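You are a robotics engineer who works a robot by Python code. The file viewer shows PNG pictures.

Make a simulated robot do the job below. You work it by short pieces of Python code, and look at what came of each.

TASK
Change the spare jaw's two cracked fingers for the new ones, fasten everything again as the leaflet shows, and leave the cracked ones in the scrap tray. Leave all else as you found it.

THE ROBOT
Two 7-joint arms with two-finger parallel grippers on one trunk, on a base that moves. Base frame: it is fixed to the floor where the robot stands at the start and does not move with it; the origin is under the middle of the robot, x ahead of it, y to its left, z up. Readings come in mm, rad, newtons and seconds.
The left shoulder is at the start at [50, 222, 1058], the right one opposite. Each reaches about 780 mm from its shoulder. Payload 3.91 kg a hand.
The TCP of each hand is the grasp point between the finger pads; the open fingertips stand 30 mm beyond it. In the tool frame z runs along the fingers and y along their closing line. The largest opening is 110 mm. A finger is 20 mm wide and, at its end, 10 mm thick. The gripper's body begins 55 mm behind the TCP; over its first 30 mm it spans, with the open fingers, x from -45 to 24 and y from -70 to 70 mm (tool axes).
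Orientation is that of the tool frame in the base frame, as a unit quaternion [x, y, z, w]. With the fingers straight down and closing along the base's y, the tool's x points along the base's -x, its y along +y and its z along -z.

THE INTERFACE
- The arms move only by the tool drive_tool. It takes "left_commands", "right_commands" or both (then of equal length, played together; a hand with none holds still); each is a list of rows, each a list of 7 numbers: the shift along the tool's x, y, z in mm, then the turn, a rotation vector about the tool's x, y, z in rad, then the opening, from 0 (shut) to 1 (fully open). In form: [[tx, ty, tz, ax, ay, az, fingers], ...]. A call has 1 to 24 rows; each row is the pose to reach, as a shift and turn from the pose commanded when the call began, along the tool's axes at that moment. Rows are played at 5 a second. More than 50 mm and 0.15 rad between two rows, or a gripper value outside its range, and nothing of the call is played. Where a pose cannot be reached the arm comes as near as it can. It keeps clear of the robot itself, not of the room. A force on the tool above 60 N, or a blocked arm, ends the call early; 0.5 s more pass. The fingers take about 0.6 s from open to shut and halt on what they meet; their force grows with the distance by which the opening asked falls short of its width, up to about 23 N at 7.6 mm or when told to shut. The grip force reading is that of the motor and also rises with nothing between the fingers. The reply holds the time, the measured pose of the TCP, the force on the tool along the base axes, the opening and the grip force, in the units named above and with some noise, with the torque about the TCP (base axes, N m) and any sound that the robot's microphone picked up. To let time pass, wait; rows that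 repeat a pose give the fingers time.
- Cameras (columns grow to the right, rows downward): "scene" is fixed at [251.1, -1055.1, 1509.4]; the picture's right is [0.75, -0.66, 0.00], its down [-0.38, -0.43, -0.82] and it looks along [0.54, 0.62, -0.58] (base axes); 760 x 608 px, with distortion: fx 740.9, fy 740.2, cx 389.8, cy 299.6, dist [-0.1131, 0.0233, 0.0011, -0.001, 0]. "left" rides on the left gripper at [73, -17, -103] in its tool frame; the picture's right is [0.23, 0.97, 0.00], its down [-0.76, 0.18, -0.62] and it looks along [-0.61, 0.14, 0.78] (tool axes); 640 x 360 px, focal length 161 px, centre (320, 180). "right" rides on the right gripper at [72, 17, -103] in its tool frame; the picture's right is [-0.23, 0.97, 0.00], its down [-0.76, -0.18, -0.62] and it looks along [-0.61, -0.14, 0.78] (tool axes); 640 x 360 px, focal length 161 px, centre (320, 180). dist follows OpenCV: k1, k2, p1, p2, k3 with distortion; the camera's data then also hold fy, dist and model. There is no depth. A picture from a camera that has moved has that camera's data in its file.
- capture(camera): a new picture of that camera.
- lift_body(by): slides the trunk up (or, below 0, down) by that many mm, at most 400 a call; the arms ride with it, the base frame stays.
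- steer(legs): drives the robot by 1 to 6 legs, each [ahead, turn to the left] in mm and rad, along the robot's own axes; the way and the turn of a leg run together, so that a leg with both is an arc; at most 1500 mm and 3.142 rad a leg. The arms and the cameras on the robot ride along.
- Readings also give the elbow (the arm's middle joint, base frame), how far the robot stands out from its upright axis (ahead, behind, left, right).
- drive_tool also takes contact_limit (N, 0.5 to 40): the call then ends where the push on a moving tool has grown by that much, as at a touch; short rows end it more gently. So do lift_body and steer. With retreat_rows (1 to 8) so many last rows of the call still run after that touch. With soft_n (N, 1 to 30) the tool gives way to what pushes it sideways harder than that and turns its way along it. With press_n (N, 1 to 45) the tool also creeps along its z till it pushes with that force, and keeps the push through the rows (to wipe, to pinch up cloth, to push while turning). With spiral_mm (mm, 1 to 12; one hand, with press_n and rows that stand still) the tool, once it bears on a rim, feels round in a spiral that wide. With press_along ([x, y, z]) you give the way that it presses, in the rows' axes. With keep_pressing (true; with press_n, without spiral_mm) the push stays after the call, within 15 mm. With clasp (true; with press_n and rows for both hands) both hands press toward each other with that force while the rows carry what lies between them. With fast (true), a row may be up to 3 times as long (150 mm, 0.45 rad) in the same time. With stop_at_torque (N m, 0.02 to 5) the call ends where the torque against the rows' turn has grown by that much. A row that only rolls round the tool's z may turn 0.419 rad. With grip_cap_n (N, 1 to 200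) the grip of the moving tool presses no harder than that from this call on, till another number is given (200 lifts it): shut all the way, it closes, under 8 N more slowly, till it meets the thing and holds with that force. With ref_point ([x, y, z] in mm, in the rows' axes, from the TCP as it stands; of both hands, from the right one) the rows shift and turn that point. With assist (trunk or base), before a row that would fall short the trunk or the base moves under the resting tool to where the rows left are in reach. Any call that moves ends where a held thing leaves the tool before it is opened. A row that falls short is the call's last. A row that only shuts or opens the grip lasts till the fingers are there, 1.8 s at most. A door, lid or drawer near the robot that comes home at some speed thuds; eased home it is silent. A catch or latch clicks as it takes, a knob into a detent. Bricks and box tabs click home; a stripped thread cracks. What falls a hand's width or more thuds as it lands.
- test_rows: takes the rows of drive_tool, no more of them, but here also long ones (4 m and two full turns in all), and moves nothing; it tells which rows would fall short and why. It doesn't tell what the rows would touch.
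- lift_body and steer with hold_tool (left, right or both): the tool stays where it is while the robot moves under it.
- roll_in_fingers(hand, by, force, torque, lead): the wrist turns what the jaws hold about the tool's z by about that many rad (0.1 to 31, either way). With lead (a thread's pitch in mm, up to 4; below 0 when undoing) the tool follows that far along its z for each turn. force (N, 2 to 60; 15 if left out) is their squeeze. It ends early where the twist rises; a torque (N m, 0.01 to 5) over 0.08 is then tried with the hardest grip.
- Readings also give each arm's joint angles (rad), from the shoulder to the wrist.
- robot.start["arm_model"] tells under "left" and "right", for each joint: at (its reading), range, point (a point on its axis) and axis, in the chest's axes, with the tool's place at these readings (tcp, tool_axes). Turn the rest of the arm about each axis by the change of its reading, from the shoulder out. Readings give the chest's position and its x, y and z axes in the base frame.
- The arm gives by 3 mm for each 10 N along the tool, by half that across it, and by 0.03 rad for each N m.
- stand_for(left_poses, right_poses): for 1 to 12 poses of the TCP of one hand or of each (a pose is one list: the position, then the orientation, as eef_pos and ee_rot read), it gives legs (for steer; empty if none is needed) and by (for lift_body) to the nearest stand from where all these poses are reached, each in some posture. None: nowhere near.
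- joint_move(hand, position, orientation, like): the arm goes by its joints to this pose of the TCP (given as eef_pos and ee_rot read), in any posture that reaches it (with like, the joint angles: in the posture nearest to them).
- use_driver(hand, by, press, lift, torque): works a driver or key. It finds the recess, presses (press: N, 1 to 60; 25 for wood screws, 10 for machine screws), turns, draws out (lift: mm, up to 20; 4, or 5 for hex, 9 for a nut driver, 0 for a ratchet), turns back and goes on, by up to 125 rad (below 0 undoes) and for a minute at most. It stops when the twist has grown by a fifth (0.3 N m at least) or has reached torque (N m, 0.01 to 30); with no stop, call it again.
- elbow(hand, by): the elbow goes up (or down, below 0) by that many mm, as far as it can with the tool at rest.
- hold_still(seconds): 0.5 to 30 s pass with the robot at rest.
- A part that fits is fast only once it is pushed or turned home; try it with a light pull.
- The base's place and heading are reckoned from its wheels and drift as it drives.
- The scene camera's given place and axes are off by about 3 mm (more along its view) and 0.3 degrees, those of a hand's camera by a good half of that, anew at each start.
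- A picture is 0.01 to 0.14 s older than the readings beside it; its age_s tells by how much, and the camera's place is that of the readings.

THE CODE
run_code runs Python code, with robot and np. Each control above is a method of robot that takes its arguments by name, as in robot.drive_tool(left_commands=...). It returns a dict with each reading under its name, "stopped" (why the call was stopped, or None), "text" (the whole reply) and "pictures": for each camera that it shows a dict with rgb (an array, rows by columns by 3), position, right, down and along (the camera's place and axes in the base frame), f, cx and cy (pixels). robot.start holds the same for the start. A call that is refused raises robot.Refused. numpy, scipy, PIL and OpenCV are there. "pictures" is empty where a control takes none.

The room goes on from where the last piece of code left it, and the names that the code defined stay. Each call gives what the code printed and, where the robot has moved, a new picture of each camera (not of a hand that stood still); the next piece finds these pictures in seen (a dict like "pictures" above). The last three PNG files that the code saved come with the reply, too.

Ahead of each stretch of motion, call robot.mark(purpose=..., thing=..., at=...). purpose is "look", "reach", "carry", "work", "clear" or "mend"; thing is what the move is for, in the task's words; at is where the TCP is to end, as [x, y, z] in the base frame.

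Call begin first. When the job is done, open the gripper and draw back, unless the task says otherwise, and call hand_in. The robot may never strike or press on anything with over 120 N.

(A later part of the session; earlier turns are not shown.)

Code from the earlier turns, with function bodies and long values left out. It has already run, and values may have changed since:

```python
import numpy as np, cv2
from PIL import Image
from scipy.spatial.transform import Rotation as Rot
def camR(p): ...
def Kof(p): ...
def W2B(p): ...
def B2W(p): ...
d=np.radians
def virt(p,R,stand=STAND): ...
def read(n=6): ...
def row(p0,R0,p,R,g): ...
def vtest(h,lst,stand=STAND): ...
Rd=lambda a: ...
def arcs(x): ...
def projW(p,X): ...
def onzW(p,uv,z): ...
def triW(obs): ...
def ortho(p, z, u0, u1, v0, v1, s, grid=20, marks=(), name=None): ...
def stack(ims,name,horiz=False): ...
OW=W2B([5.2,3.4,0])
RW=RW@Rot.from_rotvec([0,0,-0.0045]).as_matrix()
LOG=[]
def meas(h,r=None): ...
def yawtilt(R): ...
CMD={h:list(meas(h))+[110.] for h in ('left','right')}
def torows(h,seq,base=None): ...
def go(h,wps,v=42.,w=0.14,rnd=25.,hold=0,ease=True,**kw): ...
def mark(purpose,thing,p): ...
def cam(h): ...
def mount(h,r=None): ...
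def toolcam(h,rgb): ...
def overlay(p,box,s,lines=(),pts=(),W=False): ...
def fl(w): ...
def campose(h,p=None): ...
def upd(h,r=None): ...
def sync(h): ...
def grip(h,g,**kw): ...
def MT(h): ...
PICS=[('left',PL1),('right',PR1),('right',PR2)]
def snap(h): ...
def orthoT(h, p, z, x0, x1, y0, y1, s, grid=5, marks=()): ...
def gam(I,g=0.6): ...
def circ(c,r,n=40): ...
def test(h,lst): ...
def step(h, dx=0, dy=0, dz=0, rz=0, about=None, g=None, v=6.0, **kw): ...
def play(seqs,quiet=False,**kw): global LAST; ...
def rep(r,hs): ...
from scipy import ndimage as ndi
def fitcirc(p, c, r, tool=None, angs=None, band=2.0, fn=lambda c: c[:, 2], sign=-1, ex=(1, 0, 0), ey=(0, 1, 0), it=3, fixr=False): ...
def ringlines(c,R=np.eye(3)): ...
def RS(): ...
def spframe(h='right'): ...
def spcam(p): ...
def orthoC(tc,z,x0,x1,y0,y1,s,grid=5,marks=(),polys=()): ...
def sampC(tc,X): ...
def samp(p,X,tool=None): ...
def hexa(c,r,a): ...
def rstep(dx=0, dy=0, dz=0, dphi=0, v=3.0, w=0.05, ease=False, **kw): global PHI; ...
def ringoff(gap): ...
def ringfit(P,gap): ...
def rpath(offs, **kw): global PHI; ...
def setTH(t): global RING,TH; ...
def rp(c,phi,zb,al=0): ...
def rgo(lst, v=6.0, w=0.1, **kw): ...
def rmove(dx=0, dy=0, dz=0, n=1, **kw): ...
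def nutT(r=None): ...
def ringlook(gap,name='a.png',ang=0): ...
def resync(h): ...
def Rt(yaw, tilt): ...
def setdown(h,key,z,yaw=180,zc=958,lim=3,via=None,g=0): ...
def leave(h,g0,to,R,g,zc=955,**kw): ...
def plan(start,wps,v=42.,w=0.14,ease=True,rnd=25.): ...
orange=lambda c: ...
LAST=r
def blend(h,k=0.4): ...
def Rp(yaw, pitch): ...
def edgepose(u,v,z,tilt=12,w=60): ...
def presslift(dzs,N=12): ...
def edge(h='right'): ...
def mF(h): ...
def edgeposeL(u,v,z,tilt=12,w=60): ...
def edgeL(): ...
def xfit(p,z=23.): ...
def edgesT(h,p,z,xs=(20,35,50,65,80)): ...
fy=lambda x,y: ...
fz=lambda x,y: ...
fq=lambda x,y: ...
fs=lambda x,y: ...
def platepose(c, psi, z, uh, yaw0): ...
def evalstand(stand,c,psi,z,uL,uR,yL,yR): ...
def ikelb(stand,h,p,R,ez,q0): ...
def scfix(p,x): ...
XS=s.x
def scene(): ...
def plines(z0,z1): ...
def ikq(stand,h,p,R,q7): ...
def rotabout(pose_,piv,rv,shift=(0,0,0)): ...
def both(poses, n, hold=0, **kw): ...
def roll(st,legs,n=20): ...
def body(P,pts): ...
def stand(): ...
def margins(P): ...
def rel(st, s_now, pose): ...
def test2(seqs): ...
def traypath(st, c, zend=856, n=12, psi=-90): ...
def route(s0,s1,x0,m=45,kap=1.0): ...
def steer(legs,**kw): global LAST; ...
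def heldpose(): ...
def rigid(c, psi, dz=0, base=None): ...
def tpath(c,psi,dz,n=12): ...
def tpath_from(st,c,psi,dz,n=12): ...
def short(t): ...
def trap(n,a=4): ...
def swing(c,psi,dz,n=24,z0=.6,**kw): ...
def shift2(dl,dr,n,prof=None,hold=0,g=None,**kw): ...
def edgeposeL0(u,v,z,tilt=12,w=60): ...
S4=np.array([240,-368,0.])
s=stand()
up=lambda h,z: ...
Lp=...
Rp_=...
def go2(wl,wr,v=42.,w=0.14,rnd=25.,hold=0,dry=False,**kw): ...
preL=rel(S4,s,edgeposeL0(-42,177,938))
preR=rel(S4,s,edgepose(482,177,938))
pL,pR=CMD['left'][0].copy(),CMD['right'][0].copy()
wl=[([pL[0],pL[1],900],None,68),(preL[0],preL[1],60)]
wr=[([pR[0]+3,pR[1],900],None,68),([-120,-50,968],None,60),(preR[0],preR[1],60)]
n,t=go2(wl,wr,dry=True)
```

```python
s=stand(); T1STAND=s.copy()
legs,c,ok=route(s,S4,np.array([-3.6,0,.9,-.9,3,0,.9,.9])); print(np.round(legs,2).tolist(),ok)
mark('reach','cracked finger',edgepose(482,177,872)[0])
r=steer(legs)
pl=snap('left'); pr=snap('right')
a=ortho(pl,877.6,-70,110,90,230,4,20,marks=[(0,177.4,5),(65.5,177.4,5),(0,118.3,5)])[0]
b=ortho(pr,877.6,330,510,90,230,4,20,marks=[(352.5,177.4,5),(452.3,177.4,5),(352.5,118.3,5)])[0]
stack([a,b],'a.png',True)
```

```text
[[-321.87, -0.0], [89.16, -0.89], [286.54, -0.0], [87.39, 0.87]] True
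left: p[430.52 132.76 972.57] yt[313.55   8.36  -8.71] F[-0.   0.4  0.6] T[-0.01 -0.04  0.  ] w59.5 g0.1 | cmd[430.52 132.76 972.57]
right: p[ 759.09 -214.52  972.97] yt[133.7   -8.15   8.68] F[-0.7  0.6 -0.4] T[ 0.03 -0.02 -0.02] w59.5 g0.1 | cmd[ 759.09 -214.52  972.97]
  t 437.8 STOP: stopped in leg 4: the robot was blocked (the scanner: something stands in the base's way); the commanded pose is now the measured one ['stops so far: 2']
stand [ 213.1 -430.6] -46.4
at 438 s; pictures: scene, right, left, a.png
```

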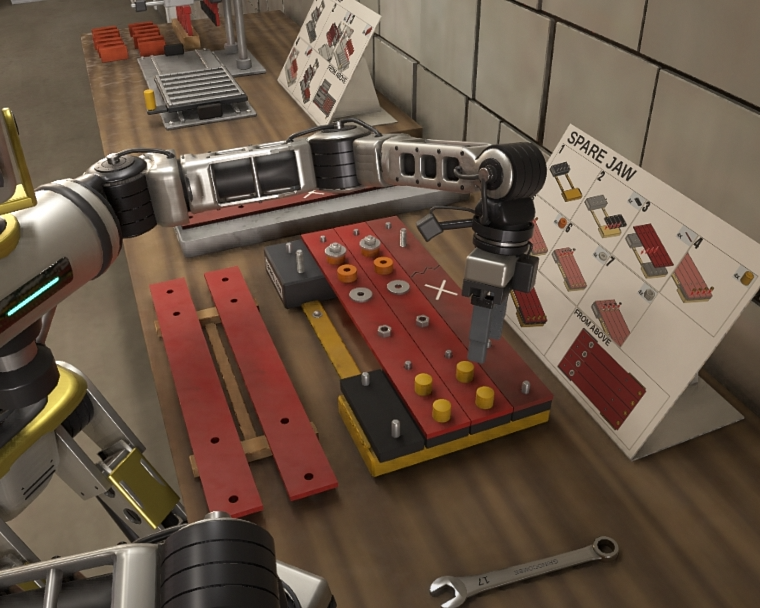

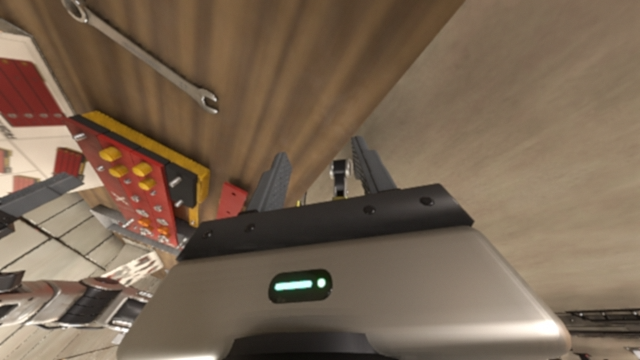

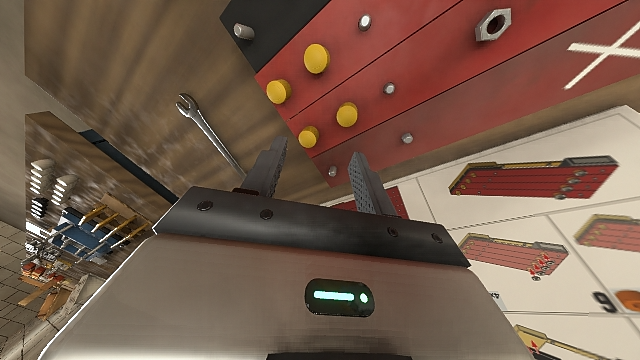

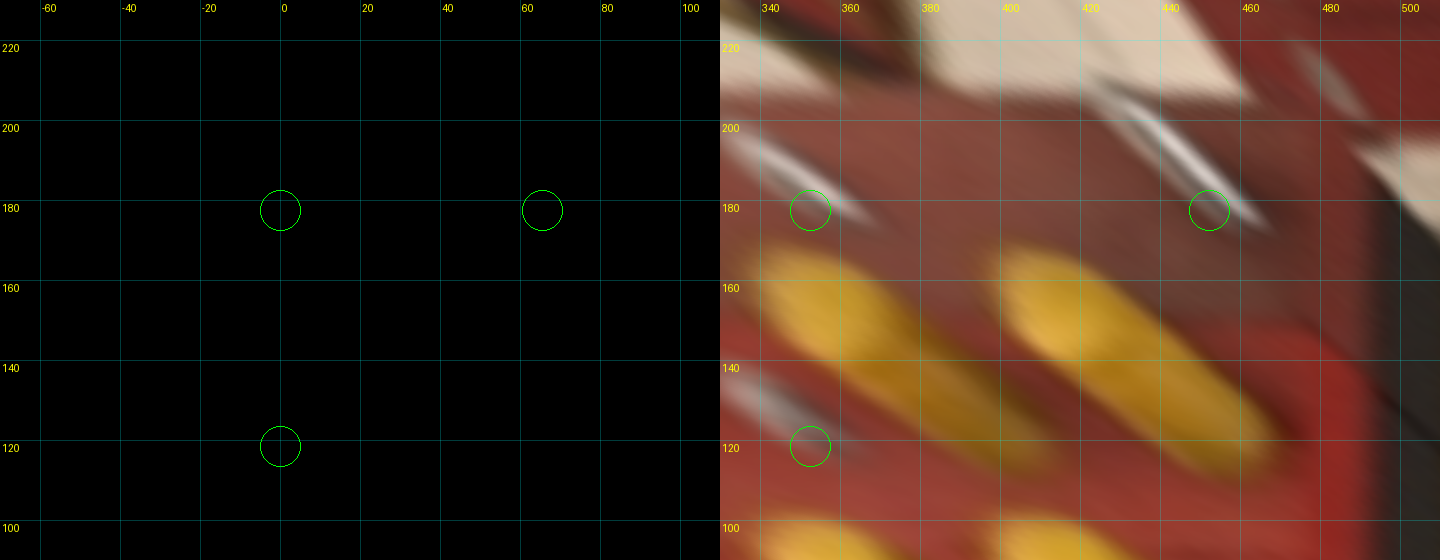

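```python
def margins(P):
    U,V=body(P,[(100,130),(100,-130),(0,200),(0,-200)]); m1=(-269-V).min()+40   # 40 = where the scanner stopped
    U,V=body(P,[(x,y) for x in (230,150,70,0) for y in (160,80,0,-80,-160)]); m2=np.hypot(U+307,V+197).min()-25
    return m1,m2
s=stand()
mark('reach','cracked finger',edgepose(482,177,872)[0])
r=steer([(0,-s[2]),(48,0)])
pl=snap('left'); pr=snap('right')
a=ortho(pl,877.6,-70,110,90,230,4,20,marks=[(0,177.4,5),(65.5,177.4,5),(0,118.3,5)])[0]
b=ortho(pr,877.6,330,510,90,230,4,20,marks=[(352.5,177.4,5),(452.3,177.4,5),(352.5,118.3,5)])[0]
stack([a,b],'a.png',True)
```

```text
left: p[-47.68 161.82 973.23] yt[ 0.2  11.91 -0.03] F[ 0.4 -0.2 -0.2] T[ 0.04  0.04 -0.01] w59.5 g0.1 | cmd[-47.68 161.82 973.23]
right: p[431.21 163.04 972.77] yt[180.38 -11.97   0.14] F[-0.3  0.2 -0.5] T[ 0.02 -0.02  0.03] w59.5 g0.0 | cmd[431.21 163.04 972.77]
  t 441.1  ['stops so far: 2']
stand [ 214.8 -381.3] 0.24
at 441 s; pictures: scene, right, left, a.png
```

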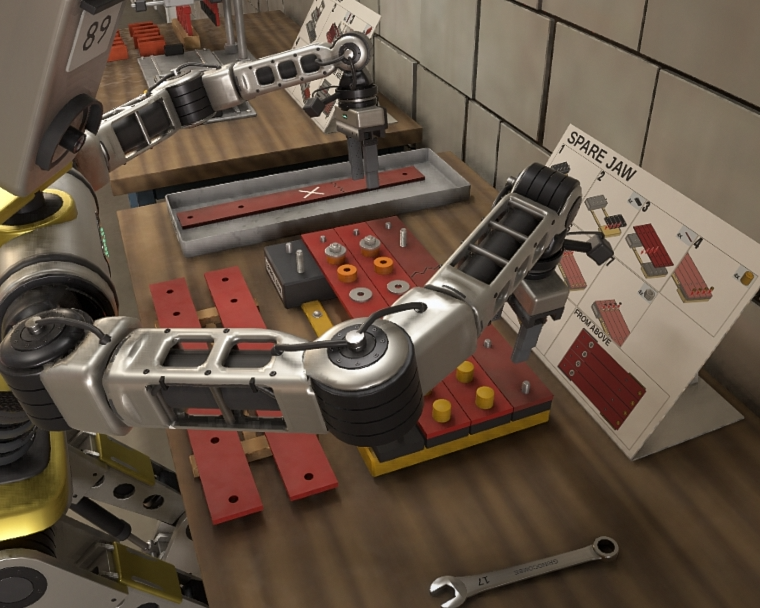

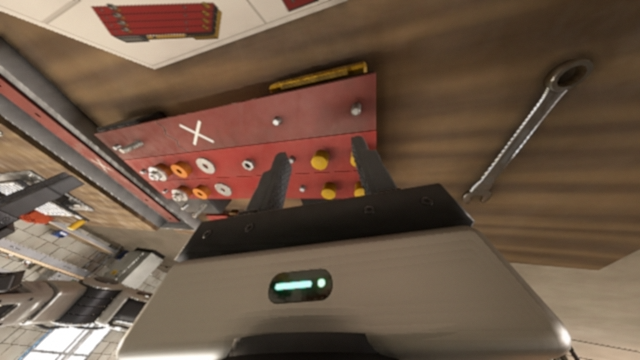

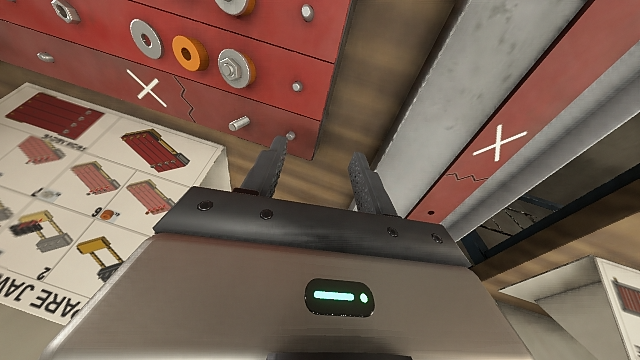

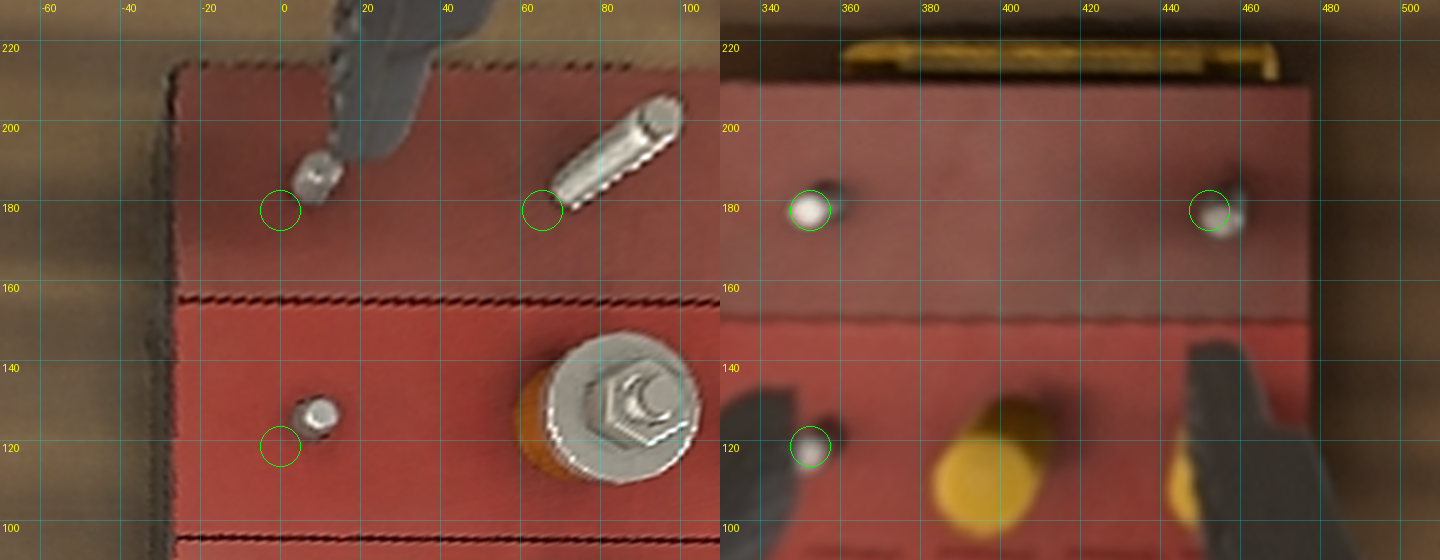

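```python
def seam(p,u,v0,z=877.6,band=9,du=8):
    vs=np.linspace(v0-band,v0+band,int(band*20)+1); us=np.linspace(u-du,u+du,9)
    X=np.array([[a,b,z] for a in us for b in vs]); c=samp(p,X)[:,0].reshape(len(us),-1).mean(0)
    c=ndi.gaussian_filter1d(c,3)-ndi.gaussian_filter1d(c,25,mode='nearest'); return vs[c.argmin()]
def endface(p,u0,v,sgn,z=877.6,band=9,dv=10):
    us=np.linspace(u0-band,u0+band,int(band*20)+1); vs=np.linspace(v-dv,v+dv,11)
    X=np.array([[a,b,z] for b in vs for a in us]); c=samp(p,X); c=c[:,0].reshape(len(vs),-1).mean(0)
    g=np.gradient(ndi.gaussian_filter1d(c,4))*(-sgn); return us[g.argmax()]
for i in range(4):
    pl=cam('left'); pr=cam('right')
    print([round(seam(pl,u,v),1) for u,v in ((-12,152),(30,152),(-12,93),(25,93))],round(endface(pl,-27,125,-1),1),round(endface(pl,-27,185,-1),1),
          [round(seam(pr,u,v),1) for u,v in ((320,150),(380,150),(430,150))],round(endface(pr,477,180,1),1))
```

```text
[np.float64(154.9), np.float64(154.6), np.float64(95.5), np.float64(95.3)] -26.3 -26.4 [np.float64(150.8), np.float64(150.3), np.float64(150.1)] 477.3
[np.float64(154.9), np.float64(154.6), np.float64(95.5), np.float64(95.3)] -26.3 -26.4 [np.float64(150.8), np.float64(150.3), np.float64(150.0)] 477.3
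[np.float64(154.9), np.float64(154.6), np.float64(95.5), np.float64(95.3)] -26.3 -26.4 [np.float64(150.8), np.float64(150.3), np.float64(150.1)] 477.4
[np.float64(154.9), np.float64(154.6), np.float64(95.5), np.float64(95.3)] -26.2 -26.5 [np.float64(150.8), np.float64(150.3), np.float64(150.1)] 477.3
at 441 s; pictures: none, as the robot has not moved
```

```python
OW0,RW0=OW.copy(),RW.copy()
def reW(cur,true,ang):
    # the point read as cur is truly at true; the read u axis of the jaw lies at ang (deg)
    global OW,RW
    B={h:(W2B(CMD[h][0]),RW@CMD[h][1]) for h in CMD}
    P=W2B([cur[0],cur[1],0]); RW=RW@Rot.from_rotvec([0,0,d(ang)]).as_matrix(); OW=P-RW@np.array([true[0],true[1],0.])
    for h in CMD: CMD[h][0]=B2W(B[h][0]); CMD[h][1]=RW.T@B[h][1]
def scene():
    p=dict(scfix(cam('scene'),XS)); M=RW@RW0.T
    p['position']=OW+M@(np.array(p['position'])-OW0)
    for k in ('right','down','along'): p[k]=M@np.array(p[k])
    return p
reW((225.5,152.25),(220,147.85),-0.55)
print(stand())
pl=cam('left'); pr=cam('right')
print([round(seam(pl,u,v),1) for u,v in ((-18,148),(24,148),(-18,89),(20,89))],round(endface(pl,-33,125,-1),1),[round(seam(pr,u,v),1) for u,v in ((320,148),(380,148),(420,148))],round(endface(pr,472,177,1),1))
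def edgeL():
    p,R=meas('left'); pc,Rc=campose('left'); return (p+pc)/2+Rc@np.array([0,LAST['left_width']/2,30])
mark('reach','cracked finger',edgepose(478,177.4,872.3)[0])
a=edgeposeL0(-38,177.4,873.5); b=edgepose(478,177.4,872.5)
r=go2([(a[0]+[0,0,35],a[1],60),(a[0],)],[(b[0]+[0,0,35],b[1],60),(b[0],)],v=22,rnd=14,hold=1)
print(edgeL(),edge())
pl=snap('left'); pr=snap('right')
stack([Image.fromarray(p['rgb'][60:230,200:440]).resize((960,680),Image.LANCZOS) for p in (pl,pr)],'a.png',True)
```

```text
[ 214.42 -385.75    0.01]
[np.float64(148.2), np.float64(148.3), np.float64(88.8), np.float64(89.0)] -31.4 [np.float64(147.3), np.float64(147.3), np.float64(147.6)] 471.6
left: p[-15.14 176.33 910.31] yt[ 0.26 11.99 -0.05] F[-0.2 -0.6 -0.6] T[-0.01 -0.01 -0.01] w59.5 g0.1 | cmd[-14.89 177.4  909.08]
right: p[455.78 177.29 907.9 ] yt[180.1  -11.86   0.24] F[-0.2  0.2 -0.6] T[-0.01  0.02  0.  ] w59.5 g0.0 | cmd[454.89 177.4  908.08]
  t 442.6  ['stops so far: 2']
[-37.95 176.16 874.75] [478.68 177.5  872.39]
at 443 s; pictures: scene, right, left, a.png
```

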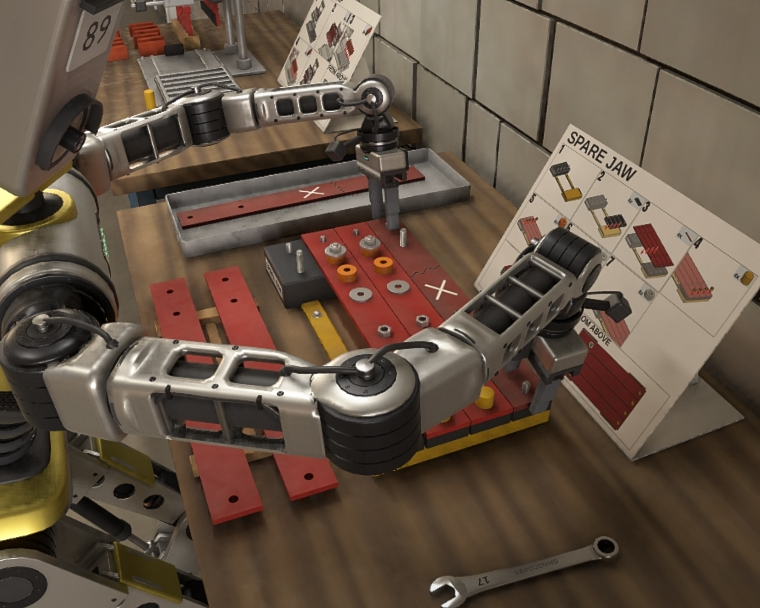

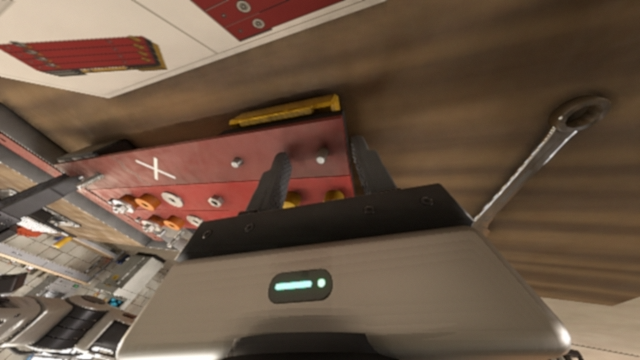

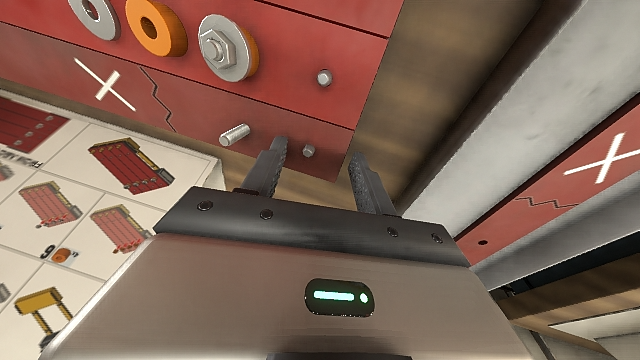

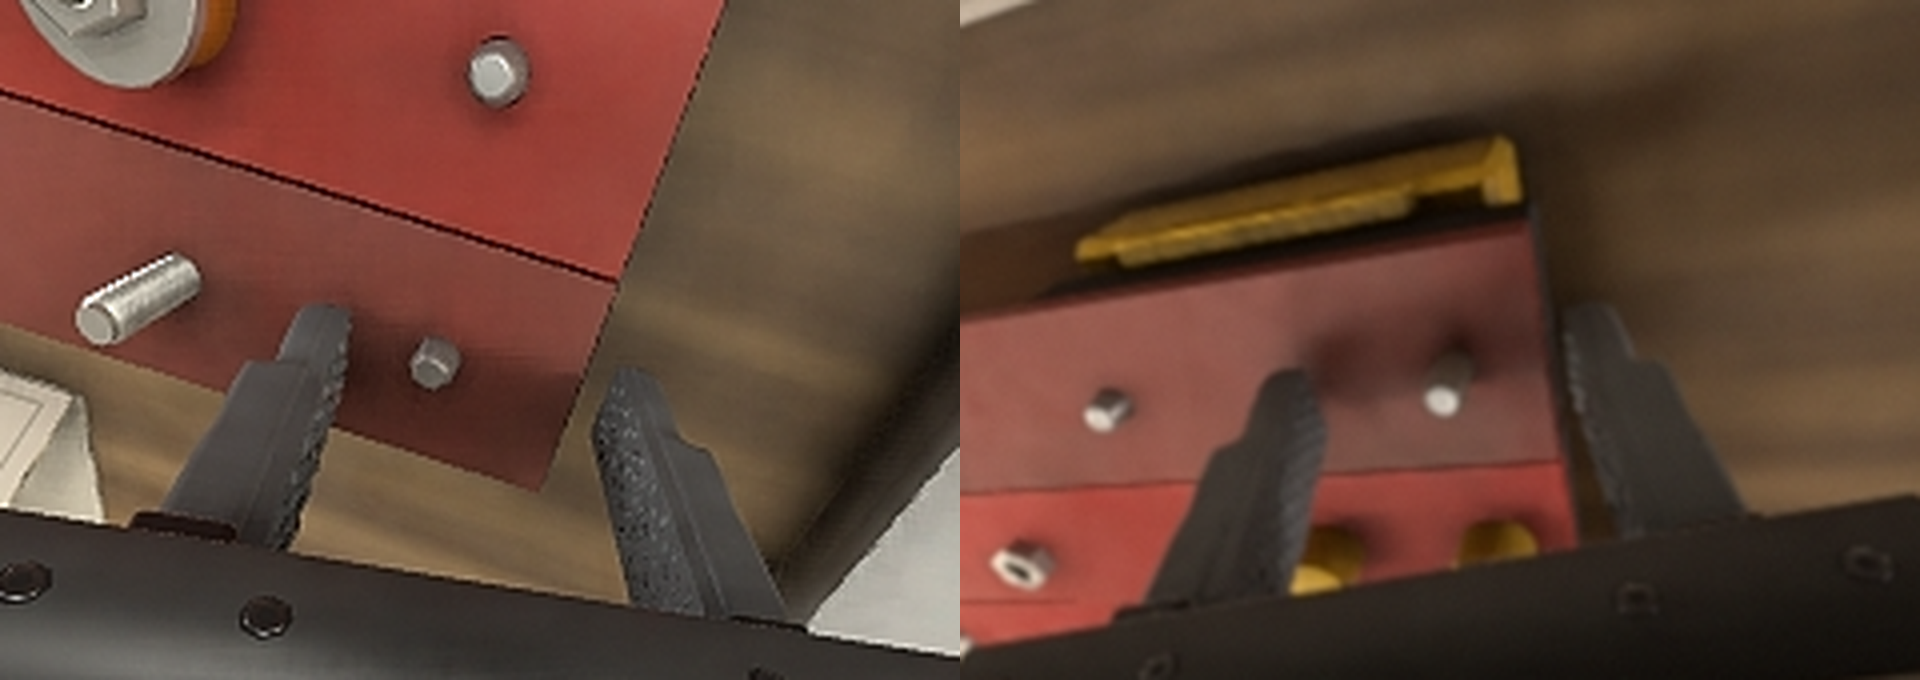

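```python
i0=[i for i,r in enumerate(LOG) if r.get('time',0)>365 and r.get('time',0)<403]
for i in i0:
    r=LOG[i]; o=[]
    for h,sg in (('left',-1),('right',1)):
        p=RW0.T@(np.array(r[h+'_eef_pos'])-OW0); R=RW0.T@Rot.from_quat(r[h+'_ee_rot']).as_matrix()
        o.append(f"{p.round(1)} e{(p+R@np.array([0,sg*r[h+'_width']/2,30])).round(1)} {np.round(yawtilt(R),1)} F{(RW0.T@np.array(r[h+'_force'])).round(0)} w{r[h+'_width']}")
    print(r['time'],' | '.join(o),'STOP' if r['stopped'] else '')
for z in (875.6,877.6,879.6):
    print(z,[round(seam(pl,u,v,z),2) for u,v in ((-18,148),(-18,89))],round(endface(pl,-33,125,-1,z),1),[round(seam(pr,u,v,z),1) for u,v in ((340,148),(340,89))])
```

```text
365.5 [ -5.6   1.1 908.2] e[-34.3   0.3 873.5] [180.5   8.6  -0.8] F[-34.  -1.  -2.] w67.3 | [445.4   3.1 908.5] e[473.7   2.8 873.5] [179.5  -9.2  -0.1] F[34.  1. -8.] w67.3 
369.4 [ -5.6   1.1 908.2] e[-34.3   0.3 873.5] [180.5   8.6  -0.8] F[-35.  -1.  -2.] w67.3 | [444.2   1.2 923.7] e[472.6   0.7 888.7] [179.4  -9.2  -0.3] F[34.  0. -7.] w67.3 
373.0 [-14.9  -0.4 910.9] e[-38.4  -0.7 875.5] [180.1  11.4  -0.4] F[ 0. -0. -1.] w60.1 | [445.1   0.2 924.6] e[472.5  -0.2 889.3] [179.5  -9.9  -0.2] F[31. -0. -8.] w66.2 
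377.7 [220.8   0.3 913. ] e[221.3  38.3 882.8] [90.4  1.6 -0.3] F[-1. -0. -0.] w76.2 | [445.1   0.2 924.5] e[472.5  -0.2 889.2] [179.5  -9.9  -0.2] F[31.  0. -8.] w66.2 
378.7 [220.2  -0.4 910. ] e[220.7  37.5 879.8] [90.4  1.6 -0.3] F[ 0. -0. -1.] w76.2 | [445.3  -0.7 926.5] e[472.7  -1.1 891.2] [179.5  -9.9  -0.2] F[30.  0. -9.] w66.1 
380.5 [220.4  -0.2 910. ] e[221.3  28.5 879.8] [90.   1.7 -0.4] F[ 1. -1.  1.] w57.8 | [445.2   1.1 927.9] e[473.    0.7 892.8] [179.4  -9.6  -0.1] F[29.  0. -9.] w66.6 
382.1 [221.8   0.5 911.5] e[222.7  29.2 881.4] [90.   1.8 -0.3] F[  3.   0. -13.] w57.8 | [445.1   1.6 929.5] e[473.1   1.2 894.4] [179.4  -9.4  -0.2] F[30. -1. -2.] w66.8 
384.6 [220.1   0.1 910.9] e[221.2  28.9 880.8] [89.8  2.  -0.2] F[  5.   2. -17.] w57.8 | [458.5   1.9 930.3] e[481.    1.8 894.6] [180.  -12.4  -0.1] F[-1. -1.  0.] w59.5 
388.0 [220.1   0.1 910.5] e[221.2  28.9 880.4] [89.8  2.  -0.2] F[  5.   2. -17.] w57.8 | [439.7   0.  937.4] e[441.   34.9 907.5] [270.2   2.7   0. ] F[-0.  0.  1.] w69.7 
389.1 [220.1   0.1 910.4] e[221.2  28.9 880.3] [89.8  2.  -0.2] F[  5.   2. -17.] w57.8 | [438.9  -0.7 913.6] e[440.4  34.2 883.6] [270.    2.8  -0. ] F[-0.  1.  0.] w69.7 
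390.2 [219.9  -0.1 910.7] e[221.   28.7 880.6] [89.8  2.  -0.2] F[  5.   1. -16.] w57.8 | [439.6  -0.3 913.2] e[441.   28.6 883.2] [269.8   2.5  -0.1] F[-0.  1.  0.] w57.9 
391.3 [219.8   0.  910.8] e[221.   28.9 880.8] [89.8  2.1  0. ] F[0. 2. 0.] w57.8 | [439.7  -0.2 913.5] e[440.9  28.8 883.5] [270.    2.3   0.1] F[-3. -0. -9.] w57.9 
392.7 [220.3  -0.6 909.8] e[221.1  33.  879.5] [90.3  1.8 -0.6] F[ 1. -1.  1.] w67.7 | [440.1  -0.3 913.5] e[441.3  28.7 883.5] [270.    2.3   0.1] F[ -3.   1. -10.] w57.9 
394.9 [110.8  -0.  927.9] e[112.9  33.7 897.8] [90.2  4.2 -0.3] F[-0.  0. -0.] w67.7 | [437.6  -0.1 937.6] e[440.1  28.9 907.8] [269.7   4.6   0.1] F[-2.  1. -9.] w57.9 
395.9 [107.5  -0.8 911.1] e[109.8  32.7 880.9] [90.3  4.5 -0.6] F[-0. -0. -1.] w67.7 | [437.6  -0.2 937.4] e[440.1  28.8 907.6] [269.7   4.6   0.1] F[ -3.  -1. -10.] w57.9 
396.9 [107.   -0.4 910.3] e[109.3  28.5 880.4] [90.3  4.7  0. ] F[-1.  3.  1.] w57.7 | [437.1  -0.8 938.8] e[439.7  28.2 908.9] [269.8   4.8   0.1] F[-0. -1. -9.] w57.9 
398.4 [107.9   0.4 918.4] e[109.   29.1 888.3] [90.2  2.2 -0.3] F[  1.   3. -13.] w57.7 | [436.5  -0.4 938.5] e[437.9  28.6 908.6] [270.    2.7   0.2] F[-0. -1. -6.] w57.9 
400.1 [109.2   1.2 936.3] e[109.2  30.  906.3] [90.  -0.1 -0.1] F[  1.   2. -14.] w57.7 | [439.8  -1.5 941.3] e[440.1  27.5 911.4] [270.    0.5   0.2] F[ 3.  1. -6.] w57.9 
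402.2 [108.5   2.  963.9] e[108.5  30.8 933.9] [90.  -0.1 -0.1] F[ -1.   0. -12.] w57.7 | [438.7  -0.3 968.7] e[439.1  28.7 938.8] [269.8   0.6   0.1] F[ 2.  1. -6.] w57.9 
875.6 [np.float64(148.2), np.float64(87.7)] -31.4 [np.float64(148.7), np.float64(93.7)]
877.6 [np.float64(147.6), np.float64(87.9)] -31.3 [np.float64(150.3), np.float64(95.3)]
879.6 [np.float64(146.9), np.float64(88.2)] -31.2 [np.float64(151.9), np.float64(96.8)]
at 443 s; pictures: none, as the robot has not moved
```

```python
print(B2W(pr['position']),B2W(pl['position']),meas('right')[0],campose('right')[0],meas('left')[0],campose('left')[0])
mk4=[(0,177.4,5),(65.5,177.4,5),(0,118.3,5),(352.5,177.4,5),(452.3,177.4,5),(352.5,118.3,5)]
a=ortho(pl,877.6,-50,110,70,220,5,10,marks=mk4)[0]; b=ortho(pr,877.6,330,490,70,220,5,10,marks=mk4)[0]
stack([a,b],'a.png',True)
```

```text
[ 492.45  250.4  1005.  ] [ -19.66  103.94 1014.8 ] [456.9 176.  908.8] [454.65 178.58 907.  ] [-15.93 176.59 911.1 ] [-14.35 176.07 909.51]
at 443 s; pictures: a.png
```

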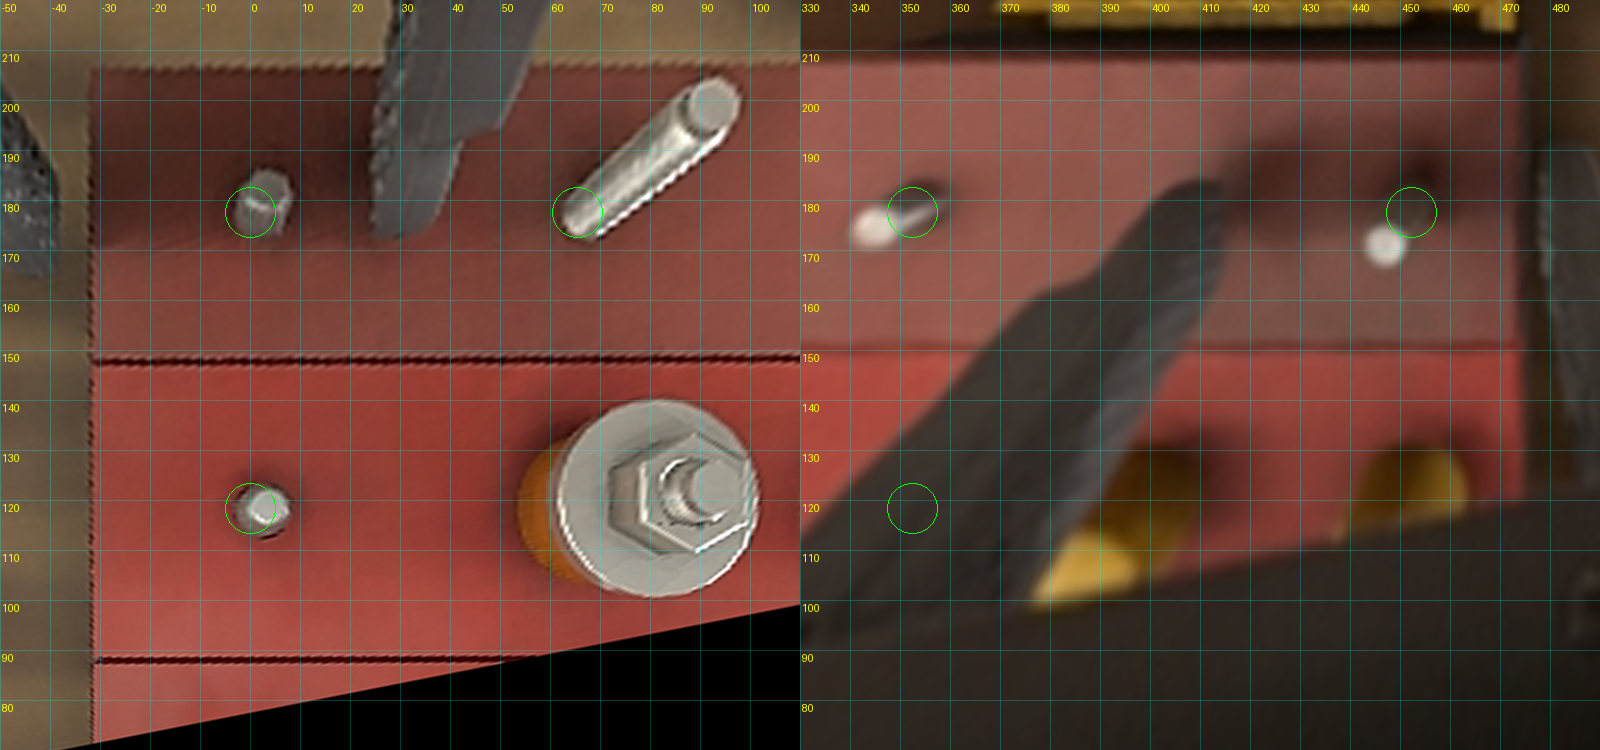

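```python
def toolim(h,p,R0,zs,name=None):
    # plate plane (level) seen from the hand: scale check, relative to the edge height
    pass
for i,(h,p) in enumerate(PICS[36:75],36):
    t,Rm=MT(h); R=camR(p)@Rm.T; P=RW0.T@(p['position']-R@t-OW0); R=RW0.T@R
    if abs(P[0]-450)<20 or P[0]<0: print(i,h,P.round(1),np.round(yawtilt(R),1),(P+R@np.array([0,30 if h=='right' else -30,30])).round(1))
```

```text
56 right [457.1  -1.1 910.5] [179.9 -11.8  -0.3] [480.2  -1.4 874.9]
57 right [449.5   0.5 908.8] [179.8 -11.2  -0.3] [473.1   0.2 873.6]
58 right [443.5  -2.2 915.3] [179.9 -11.5  -0.1] [466.8  -2.3 879.8]
60 right [447.8   1.4 909.7] [179.8 -11.5   0.1] [471.1   1.3 874.3]
61 left [-18.4  -1.5 916.8] [180.1  11.9  -0.2] [-41.6  -1.7 881.2]
62 right [443.7   3.2 925.3] [179.5  -9.2  -0.3] [468.6   2.8 890.9]
63 right [445.6   2.1 924.4] [179.5 -10.   -0.2] [470.    1.7 889.7]
65 right [444.6   1.  927.5] [179.5  -9.6  -0.2] [469.1   0.6 892.9]
67 right [458.    3.8 930.7] [180.  -12.3  -0.2] [480.8   3.7 894.9]
68 right [439.4   1.1 938.2] [270.2   2.8   0.1] [440.8  31.1 908.2]
70 right [438.8  -0.5 913.1] [270.1   2.5  -0.1] [440.1  29.5 883.1]
at 443 s; pictures: none, as the robot has not moved
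```

```python
def relpic(h,p,zref):
    # picture re-posed so that the fingertip edge is at the origin (level frame), for a direct comparison
    t,Rm=MT(h); R=camR(p)@Rm.T; P=p['position']-R@t; e=P+R@np.array([0,30,30]); yaw=np.arctan2(R[1,1],R[0,1])
    M=RW@Rot.from_rotvec([0,0,-yaw]).as_matrix(); q=dict(p); q['position']=OW+M@(p['position']-e)
    for k in ('right','down','along'): q[k]=M@np.array(p[k])
    return q
ims=[]
for p,z in ((PICS[56][1],877.6-874.9),(PICS[57][1],877.6-873.6),(pr,877.6-872.4)):
    ims.append(ortho(relpic('right',p,0),z,-150,10,-50,50,6,10)[0])
stack(ims,'a.png')
```

```text
at 443 s; pictures: a.png
```

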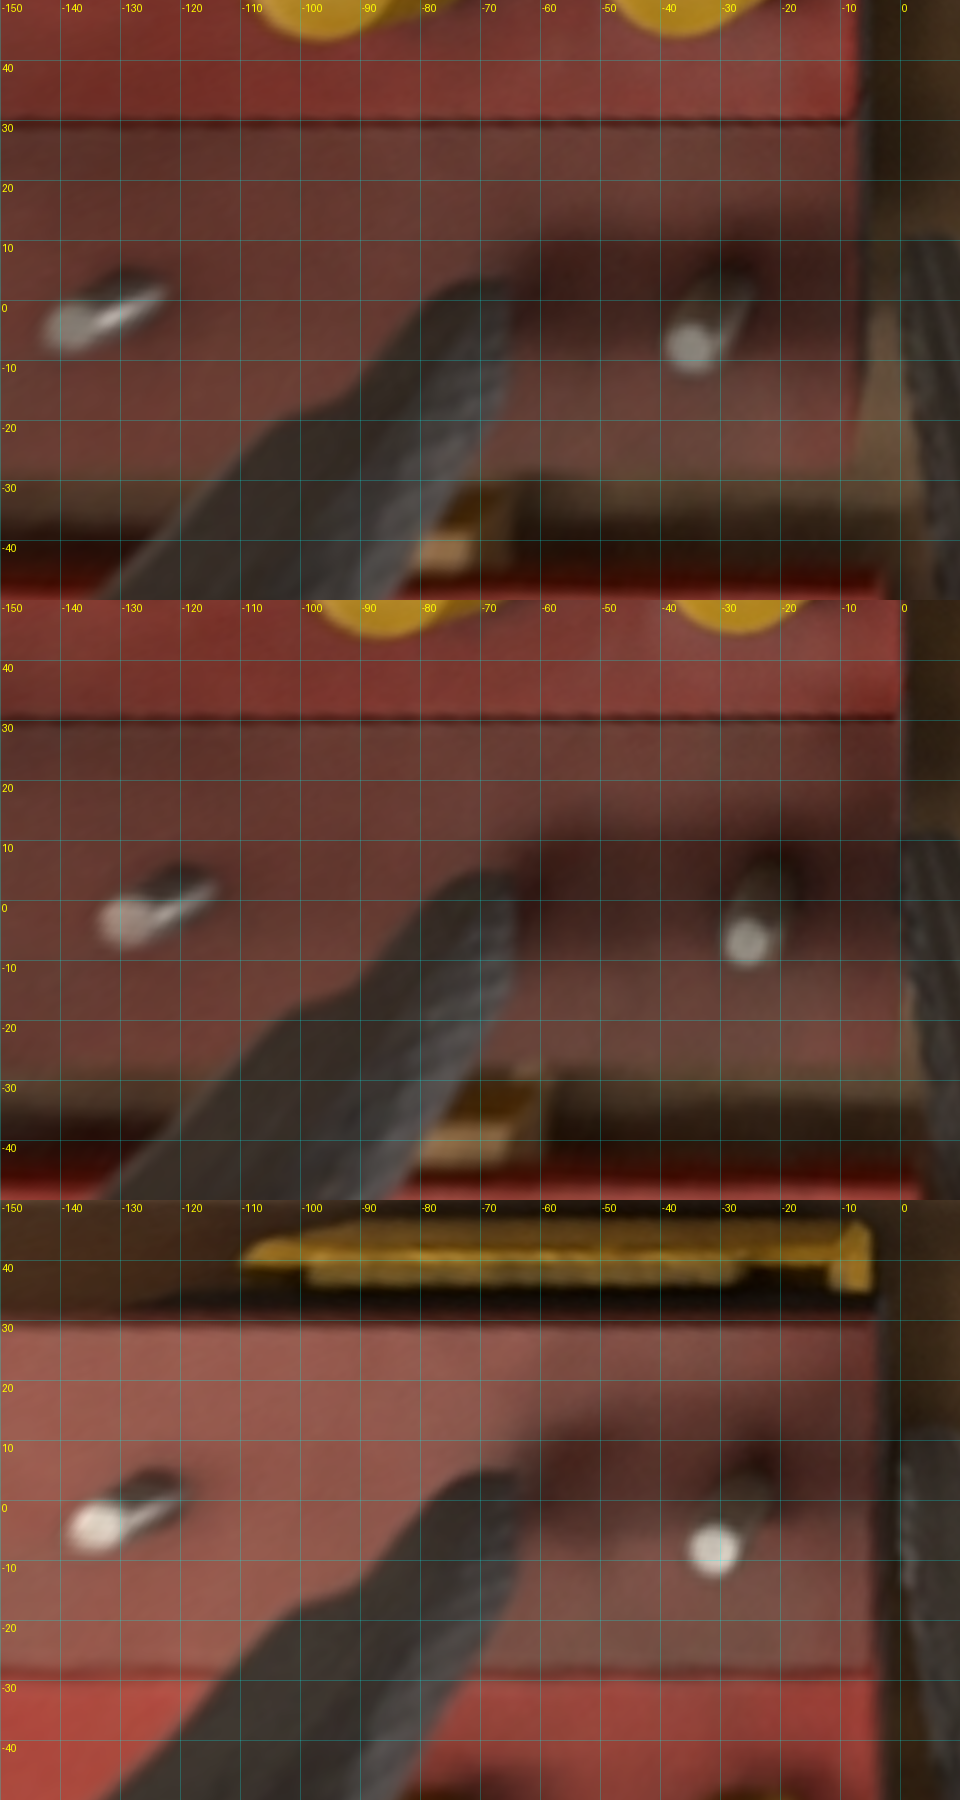

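```python
mark('work','cracked finger',edgepose(472.6,177.4,873)[0])
r=shift2([21,0.5,0],[-22,0,-0.3],9,hold=2)
print(edgeL(),edge(),mF('left'),mF('right'))
```

```text
left: p[ -6.15 176.19 908.86] yt[ 0.58  9.71 -0.2 ] F[-20.6  -1.9   2.3] T[-0.05  0.8  -0.1 ] w64.8 g10.0 | cmd[  6.11 177.9  909.08]
right: p[446.64 176.99 908.91] yt[179.49  -9.3    0.08] F[24.6  0.6  2. ] T[-0.01 -0.95  0.26] w64.7 g12.1 | cmd[432.89 177.4  907.78]
  t 444.9  ['stops so far: 2']
[-33.   175.74 873.81] [473.7  176.75 874.06] [-21.1  -1.6   1.6] [24.7  1.1  2.5]
at 445 s; pictures: scene, right, left
```

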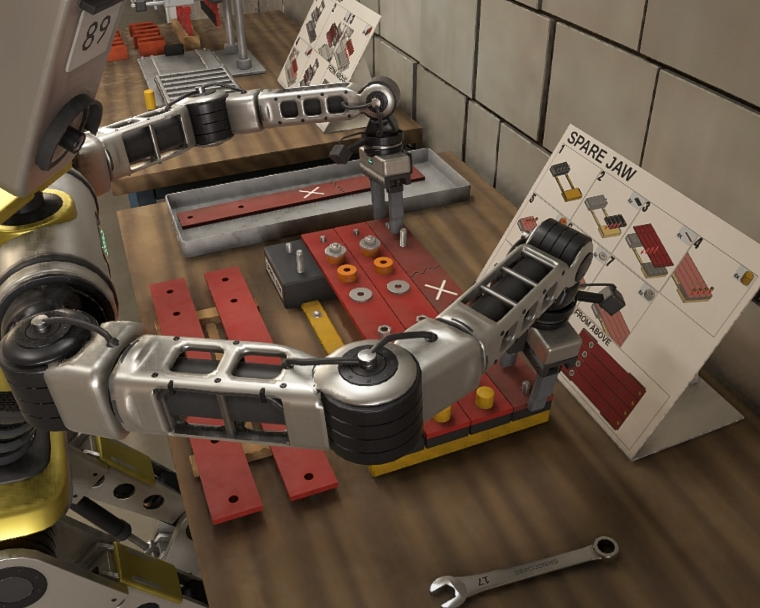

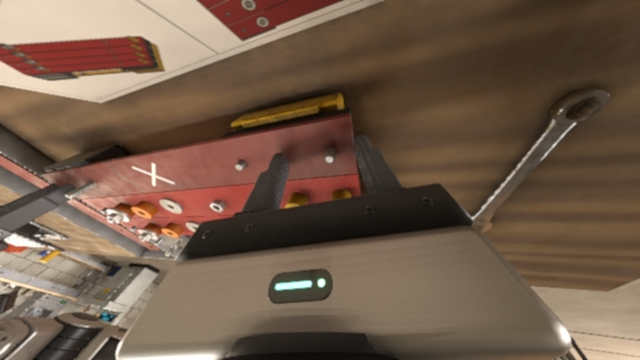

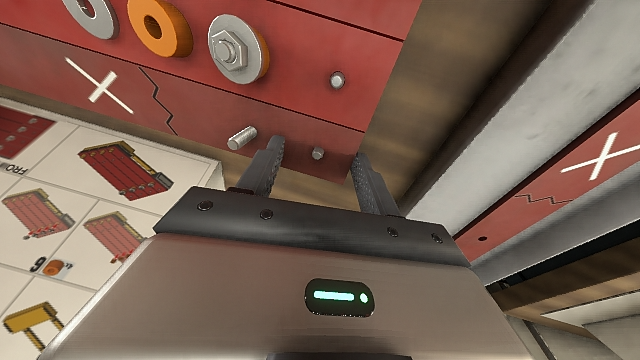

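```python
r=shift2([8.5,0,0],[-7,0,0],4,hold=1)
print(edgeL(),edge())
if 29<mF('right')[0]<42:
    mark('work','cracked finger',edgepose(472.6,177.4,893)[0])
    r=shift2([0,0,0],[0,0,11],6,hold=2)
    print(edgeL(),edge(),mF('left'),mF('right'))
```

```text
left: p[ -2.85 177.63 908.2 ] yt[ 0.69  8.62 -0.13] F[-34.7  -2.2   0.8] T[-0.08  1.2  -0.16] w67.4 g16.8 | cmd[ 14.61 177.9  909.08]
right: p[444.85 177.26 907.7 ] yt[179.23  -8.16   0.24] F[36.3  0.7  3.7] T[ 0.04 -1.34  0.35] w67.0 g17.8 | cmd[425.89 177.4  907.78]
  t 446.5  ['stops so far: 2']
[-31.64 177.14 873.47] [473.72 176.95 873.23]
left: p[ -2.81 178.   908.14] yt[ 0.69  8.55 -0.23] F[-33.7  -3.8   1.2] T[-0.13  1.24 -0.21] w67.2 g16.5 | cmd[ 14.61 177.9  909.08]
right: p[444.96 177.24 912.32] yt[179.13  -8.65  -0.1 ] F[34.7 -1.  -8.7] T[ 0.08 -0.93  0.27] w67.3 g17.9 | cmd[425.89 177.4  918.78]
  t 448.6  ['stops so far: 2']
[-31.57 177.45 873.47] [473.69 176.66 877.63] [-34.3  -3.2   1.6] [34.2 -0.8 -8.9]
at 449 s; pictures: scene, right
```

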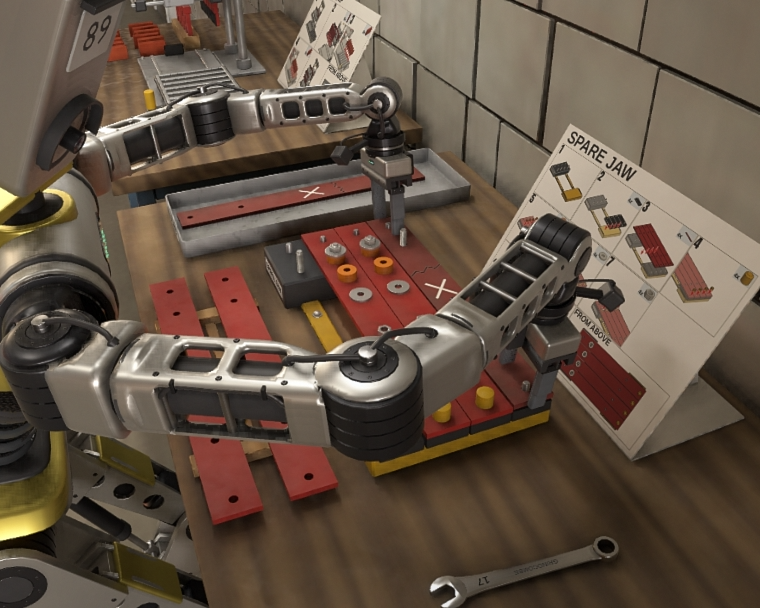

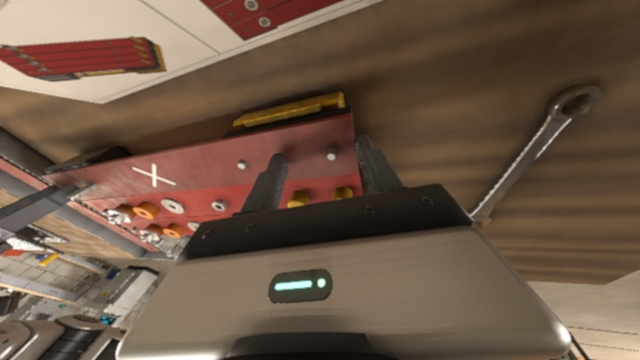

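```python
r=shift2([0,0,0],[0,0,13.5],7,hold=1)
print(edgeL(),edge(),mF('left'),mF('right'))
if -11<mF('right')[2]<-6:
    mark('reach','cracked finger',[250,177.4,909.3])
    p=CMD['left'][0].copy()
    r=go('left',[(p+[-29,0,0],)],v=5,hold=1)
    print(edgeL(),edge(),mF('left'),mF('right'),LAST['right_width'])
```

```text
left: p[ -3.76 177.96 908.25] yt[ 0.7   8.49 -0.22] F[-34.7  -3.2   2.2] T[-0.11  1.28 -0.19] w67.2 g16.7 | cmd[ 14.61 177.9  909.08]
right: p[444.16 176.63 925.39] yt[179.4   -8.73  -0.38] F[34.3 -0.5 -7.8] T[ 0.07 -0.94  0.17] w67.0 g17.7 | cmd[425.89 177.4  932.28]
  t 452.7  ['stops so far: 2']
[-32.54 177.41 873.6 ] [472.68 176.05 890.64] [-34.7  -3.2   2.2] [34.3 -0.5 -7.8]
left: p[-13.93 177.46 909.44] yt[ 0.14 11.62 -0.15] F[ 0.8 -0.5 -0.7] T[ 0.    0.   -0.01] w59.9 g0.1 | cmd[-14.39 177.9  909.08]
  t 456.1  ['stops so far: 2']
[-37.17 177.29 873.99] [473.5  176.18 889.99] [ 0.8 -0.5 -0.7] [31.5  0.3 -7.5] 66.9
at 456 s; pictures: scene, right, left
```

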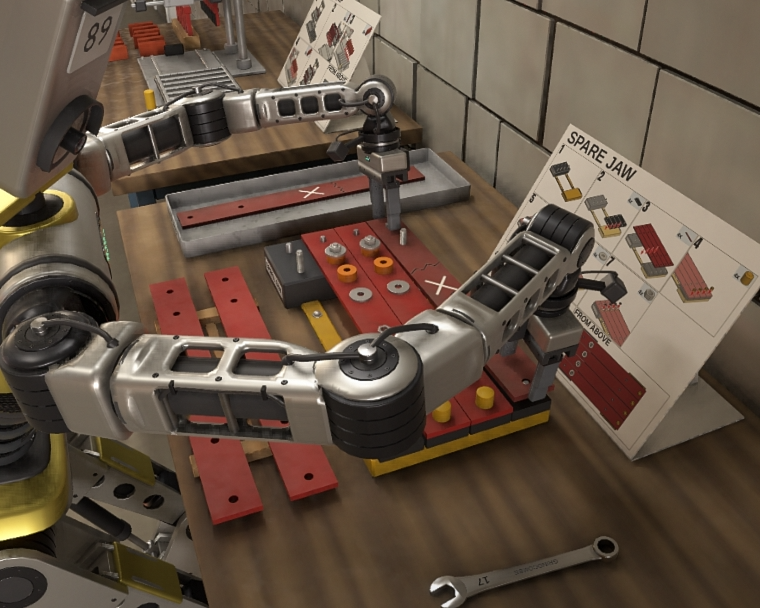

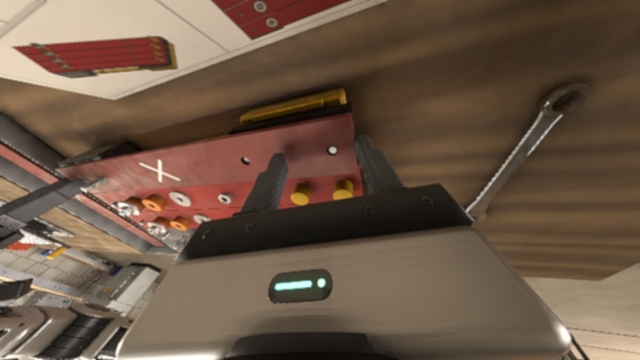

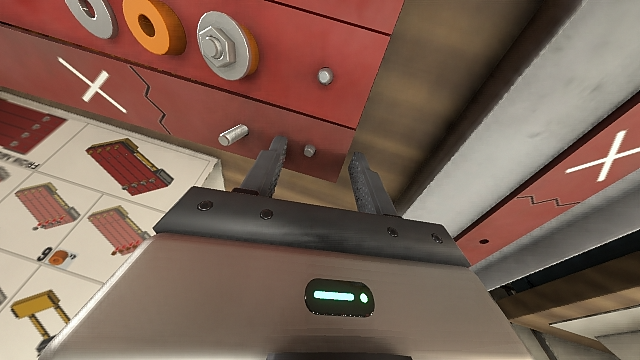

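```python
for uL,uR in [(250,452),(242,450),(235,448),(228,444)]:
    print(uL,uR,short(test2({'left':[(np.array([-14,177,950.]),Rd(0)),(np.array([uL,177.4,950.]),Rp(90,2)),(np.array([uL,177.4,909.]),Rp(90,2)),(np.array([uL,177.4,909.]),Rp(90,2)),(np.array([uL,177.4,909.]),Rp(90,2))],
      'right':[tuple(CMD['right'][:2])]*3+[(np.array([uR,177.4,945.]),Rp(270,2)),(np.array([uR,177.4,913.]),Rp(270,2))]})))
```

```text
250 452 ok
242 450 ok
235 448 ok
228 444 ok
at 459 s; pictures: scene
```

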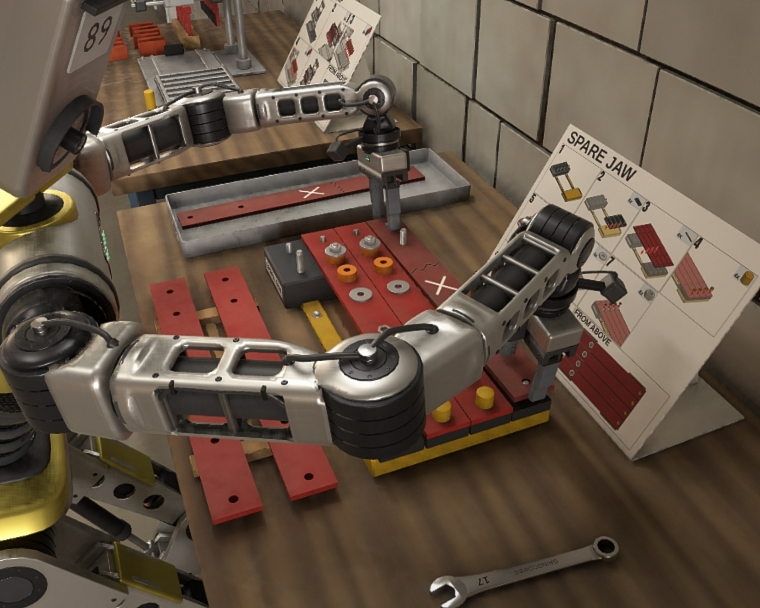

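```python
mark('reach','cracked finger',[238,177.4,909.3])
p=CMD['left'][0].copy()
r=go('left',[(p+[-2,0,48],None,60),([60,177.4,958],Rd(40),72),([238,177.4,950],Rp(90,2)),([238,177.4,916],)],v=36,rnd=18,hold=1)
pl=snap('left'); print(edge(),mF('right'))
stack([Image.fromarray(pl['rgb'][40:230,200:440]).resize((960,760),Image.LANCZOS),ortho(pl,877.6,200,330,90,220,6,10)],'a.png',True)
```

```text
left: p[236.28 175.42 915.98] yt[90.1   1.75 -0.02] F[-1.1  0.2 -0.8] T[-0.04  0.03  0.03] w71.9 g0.0 | cmd[238.  177.4 916. ]
  t 462.8  ['stops so far: 2']
[473.26 176.44 889.38] [31.5 -0.8 -8. ]
at 463 s; pictures: scene, left, a.png
```

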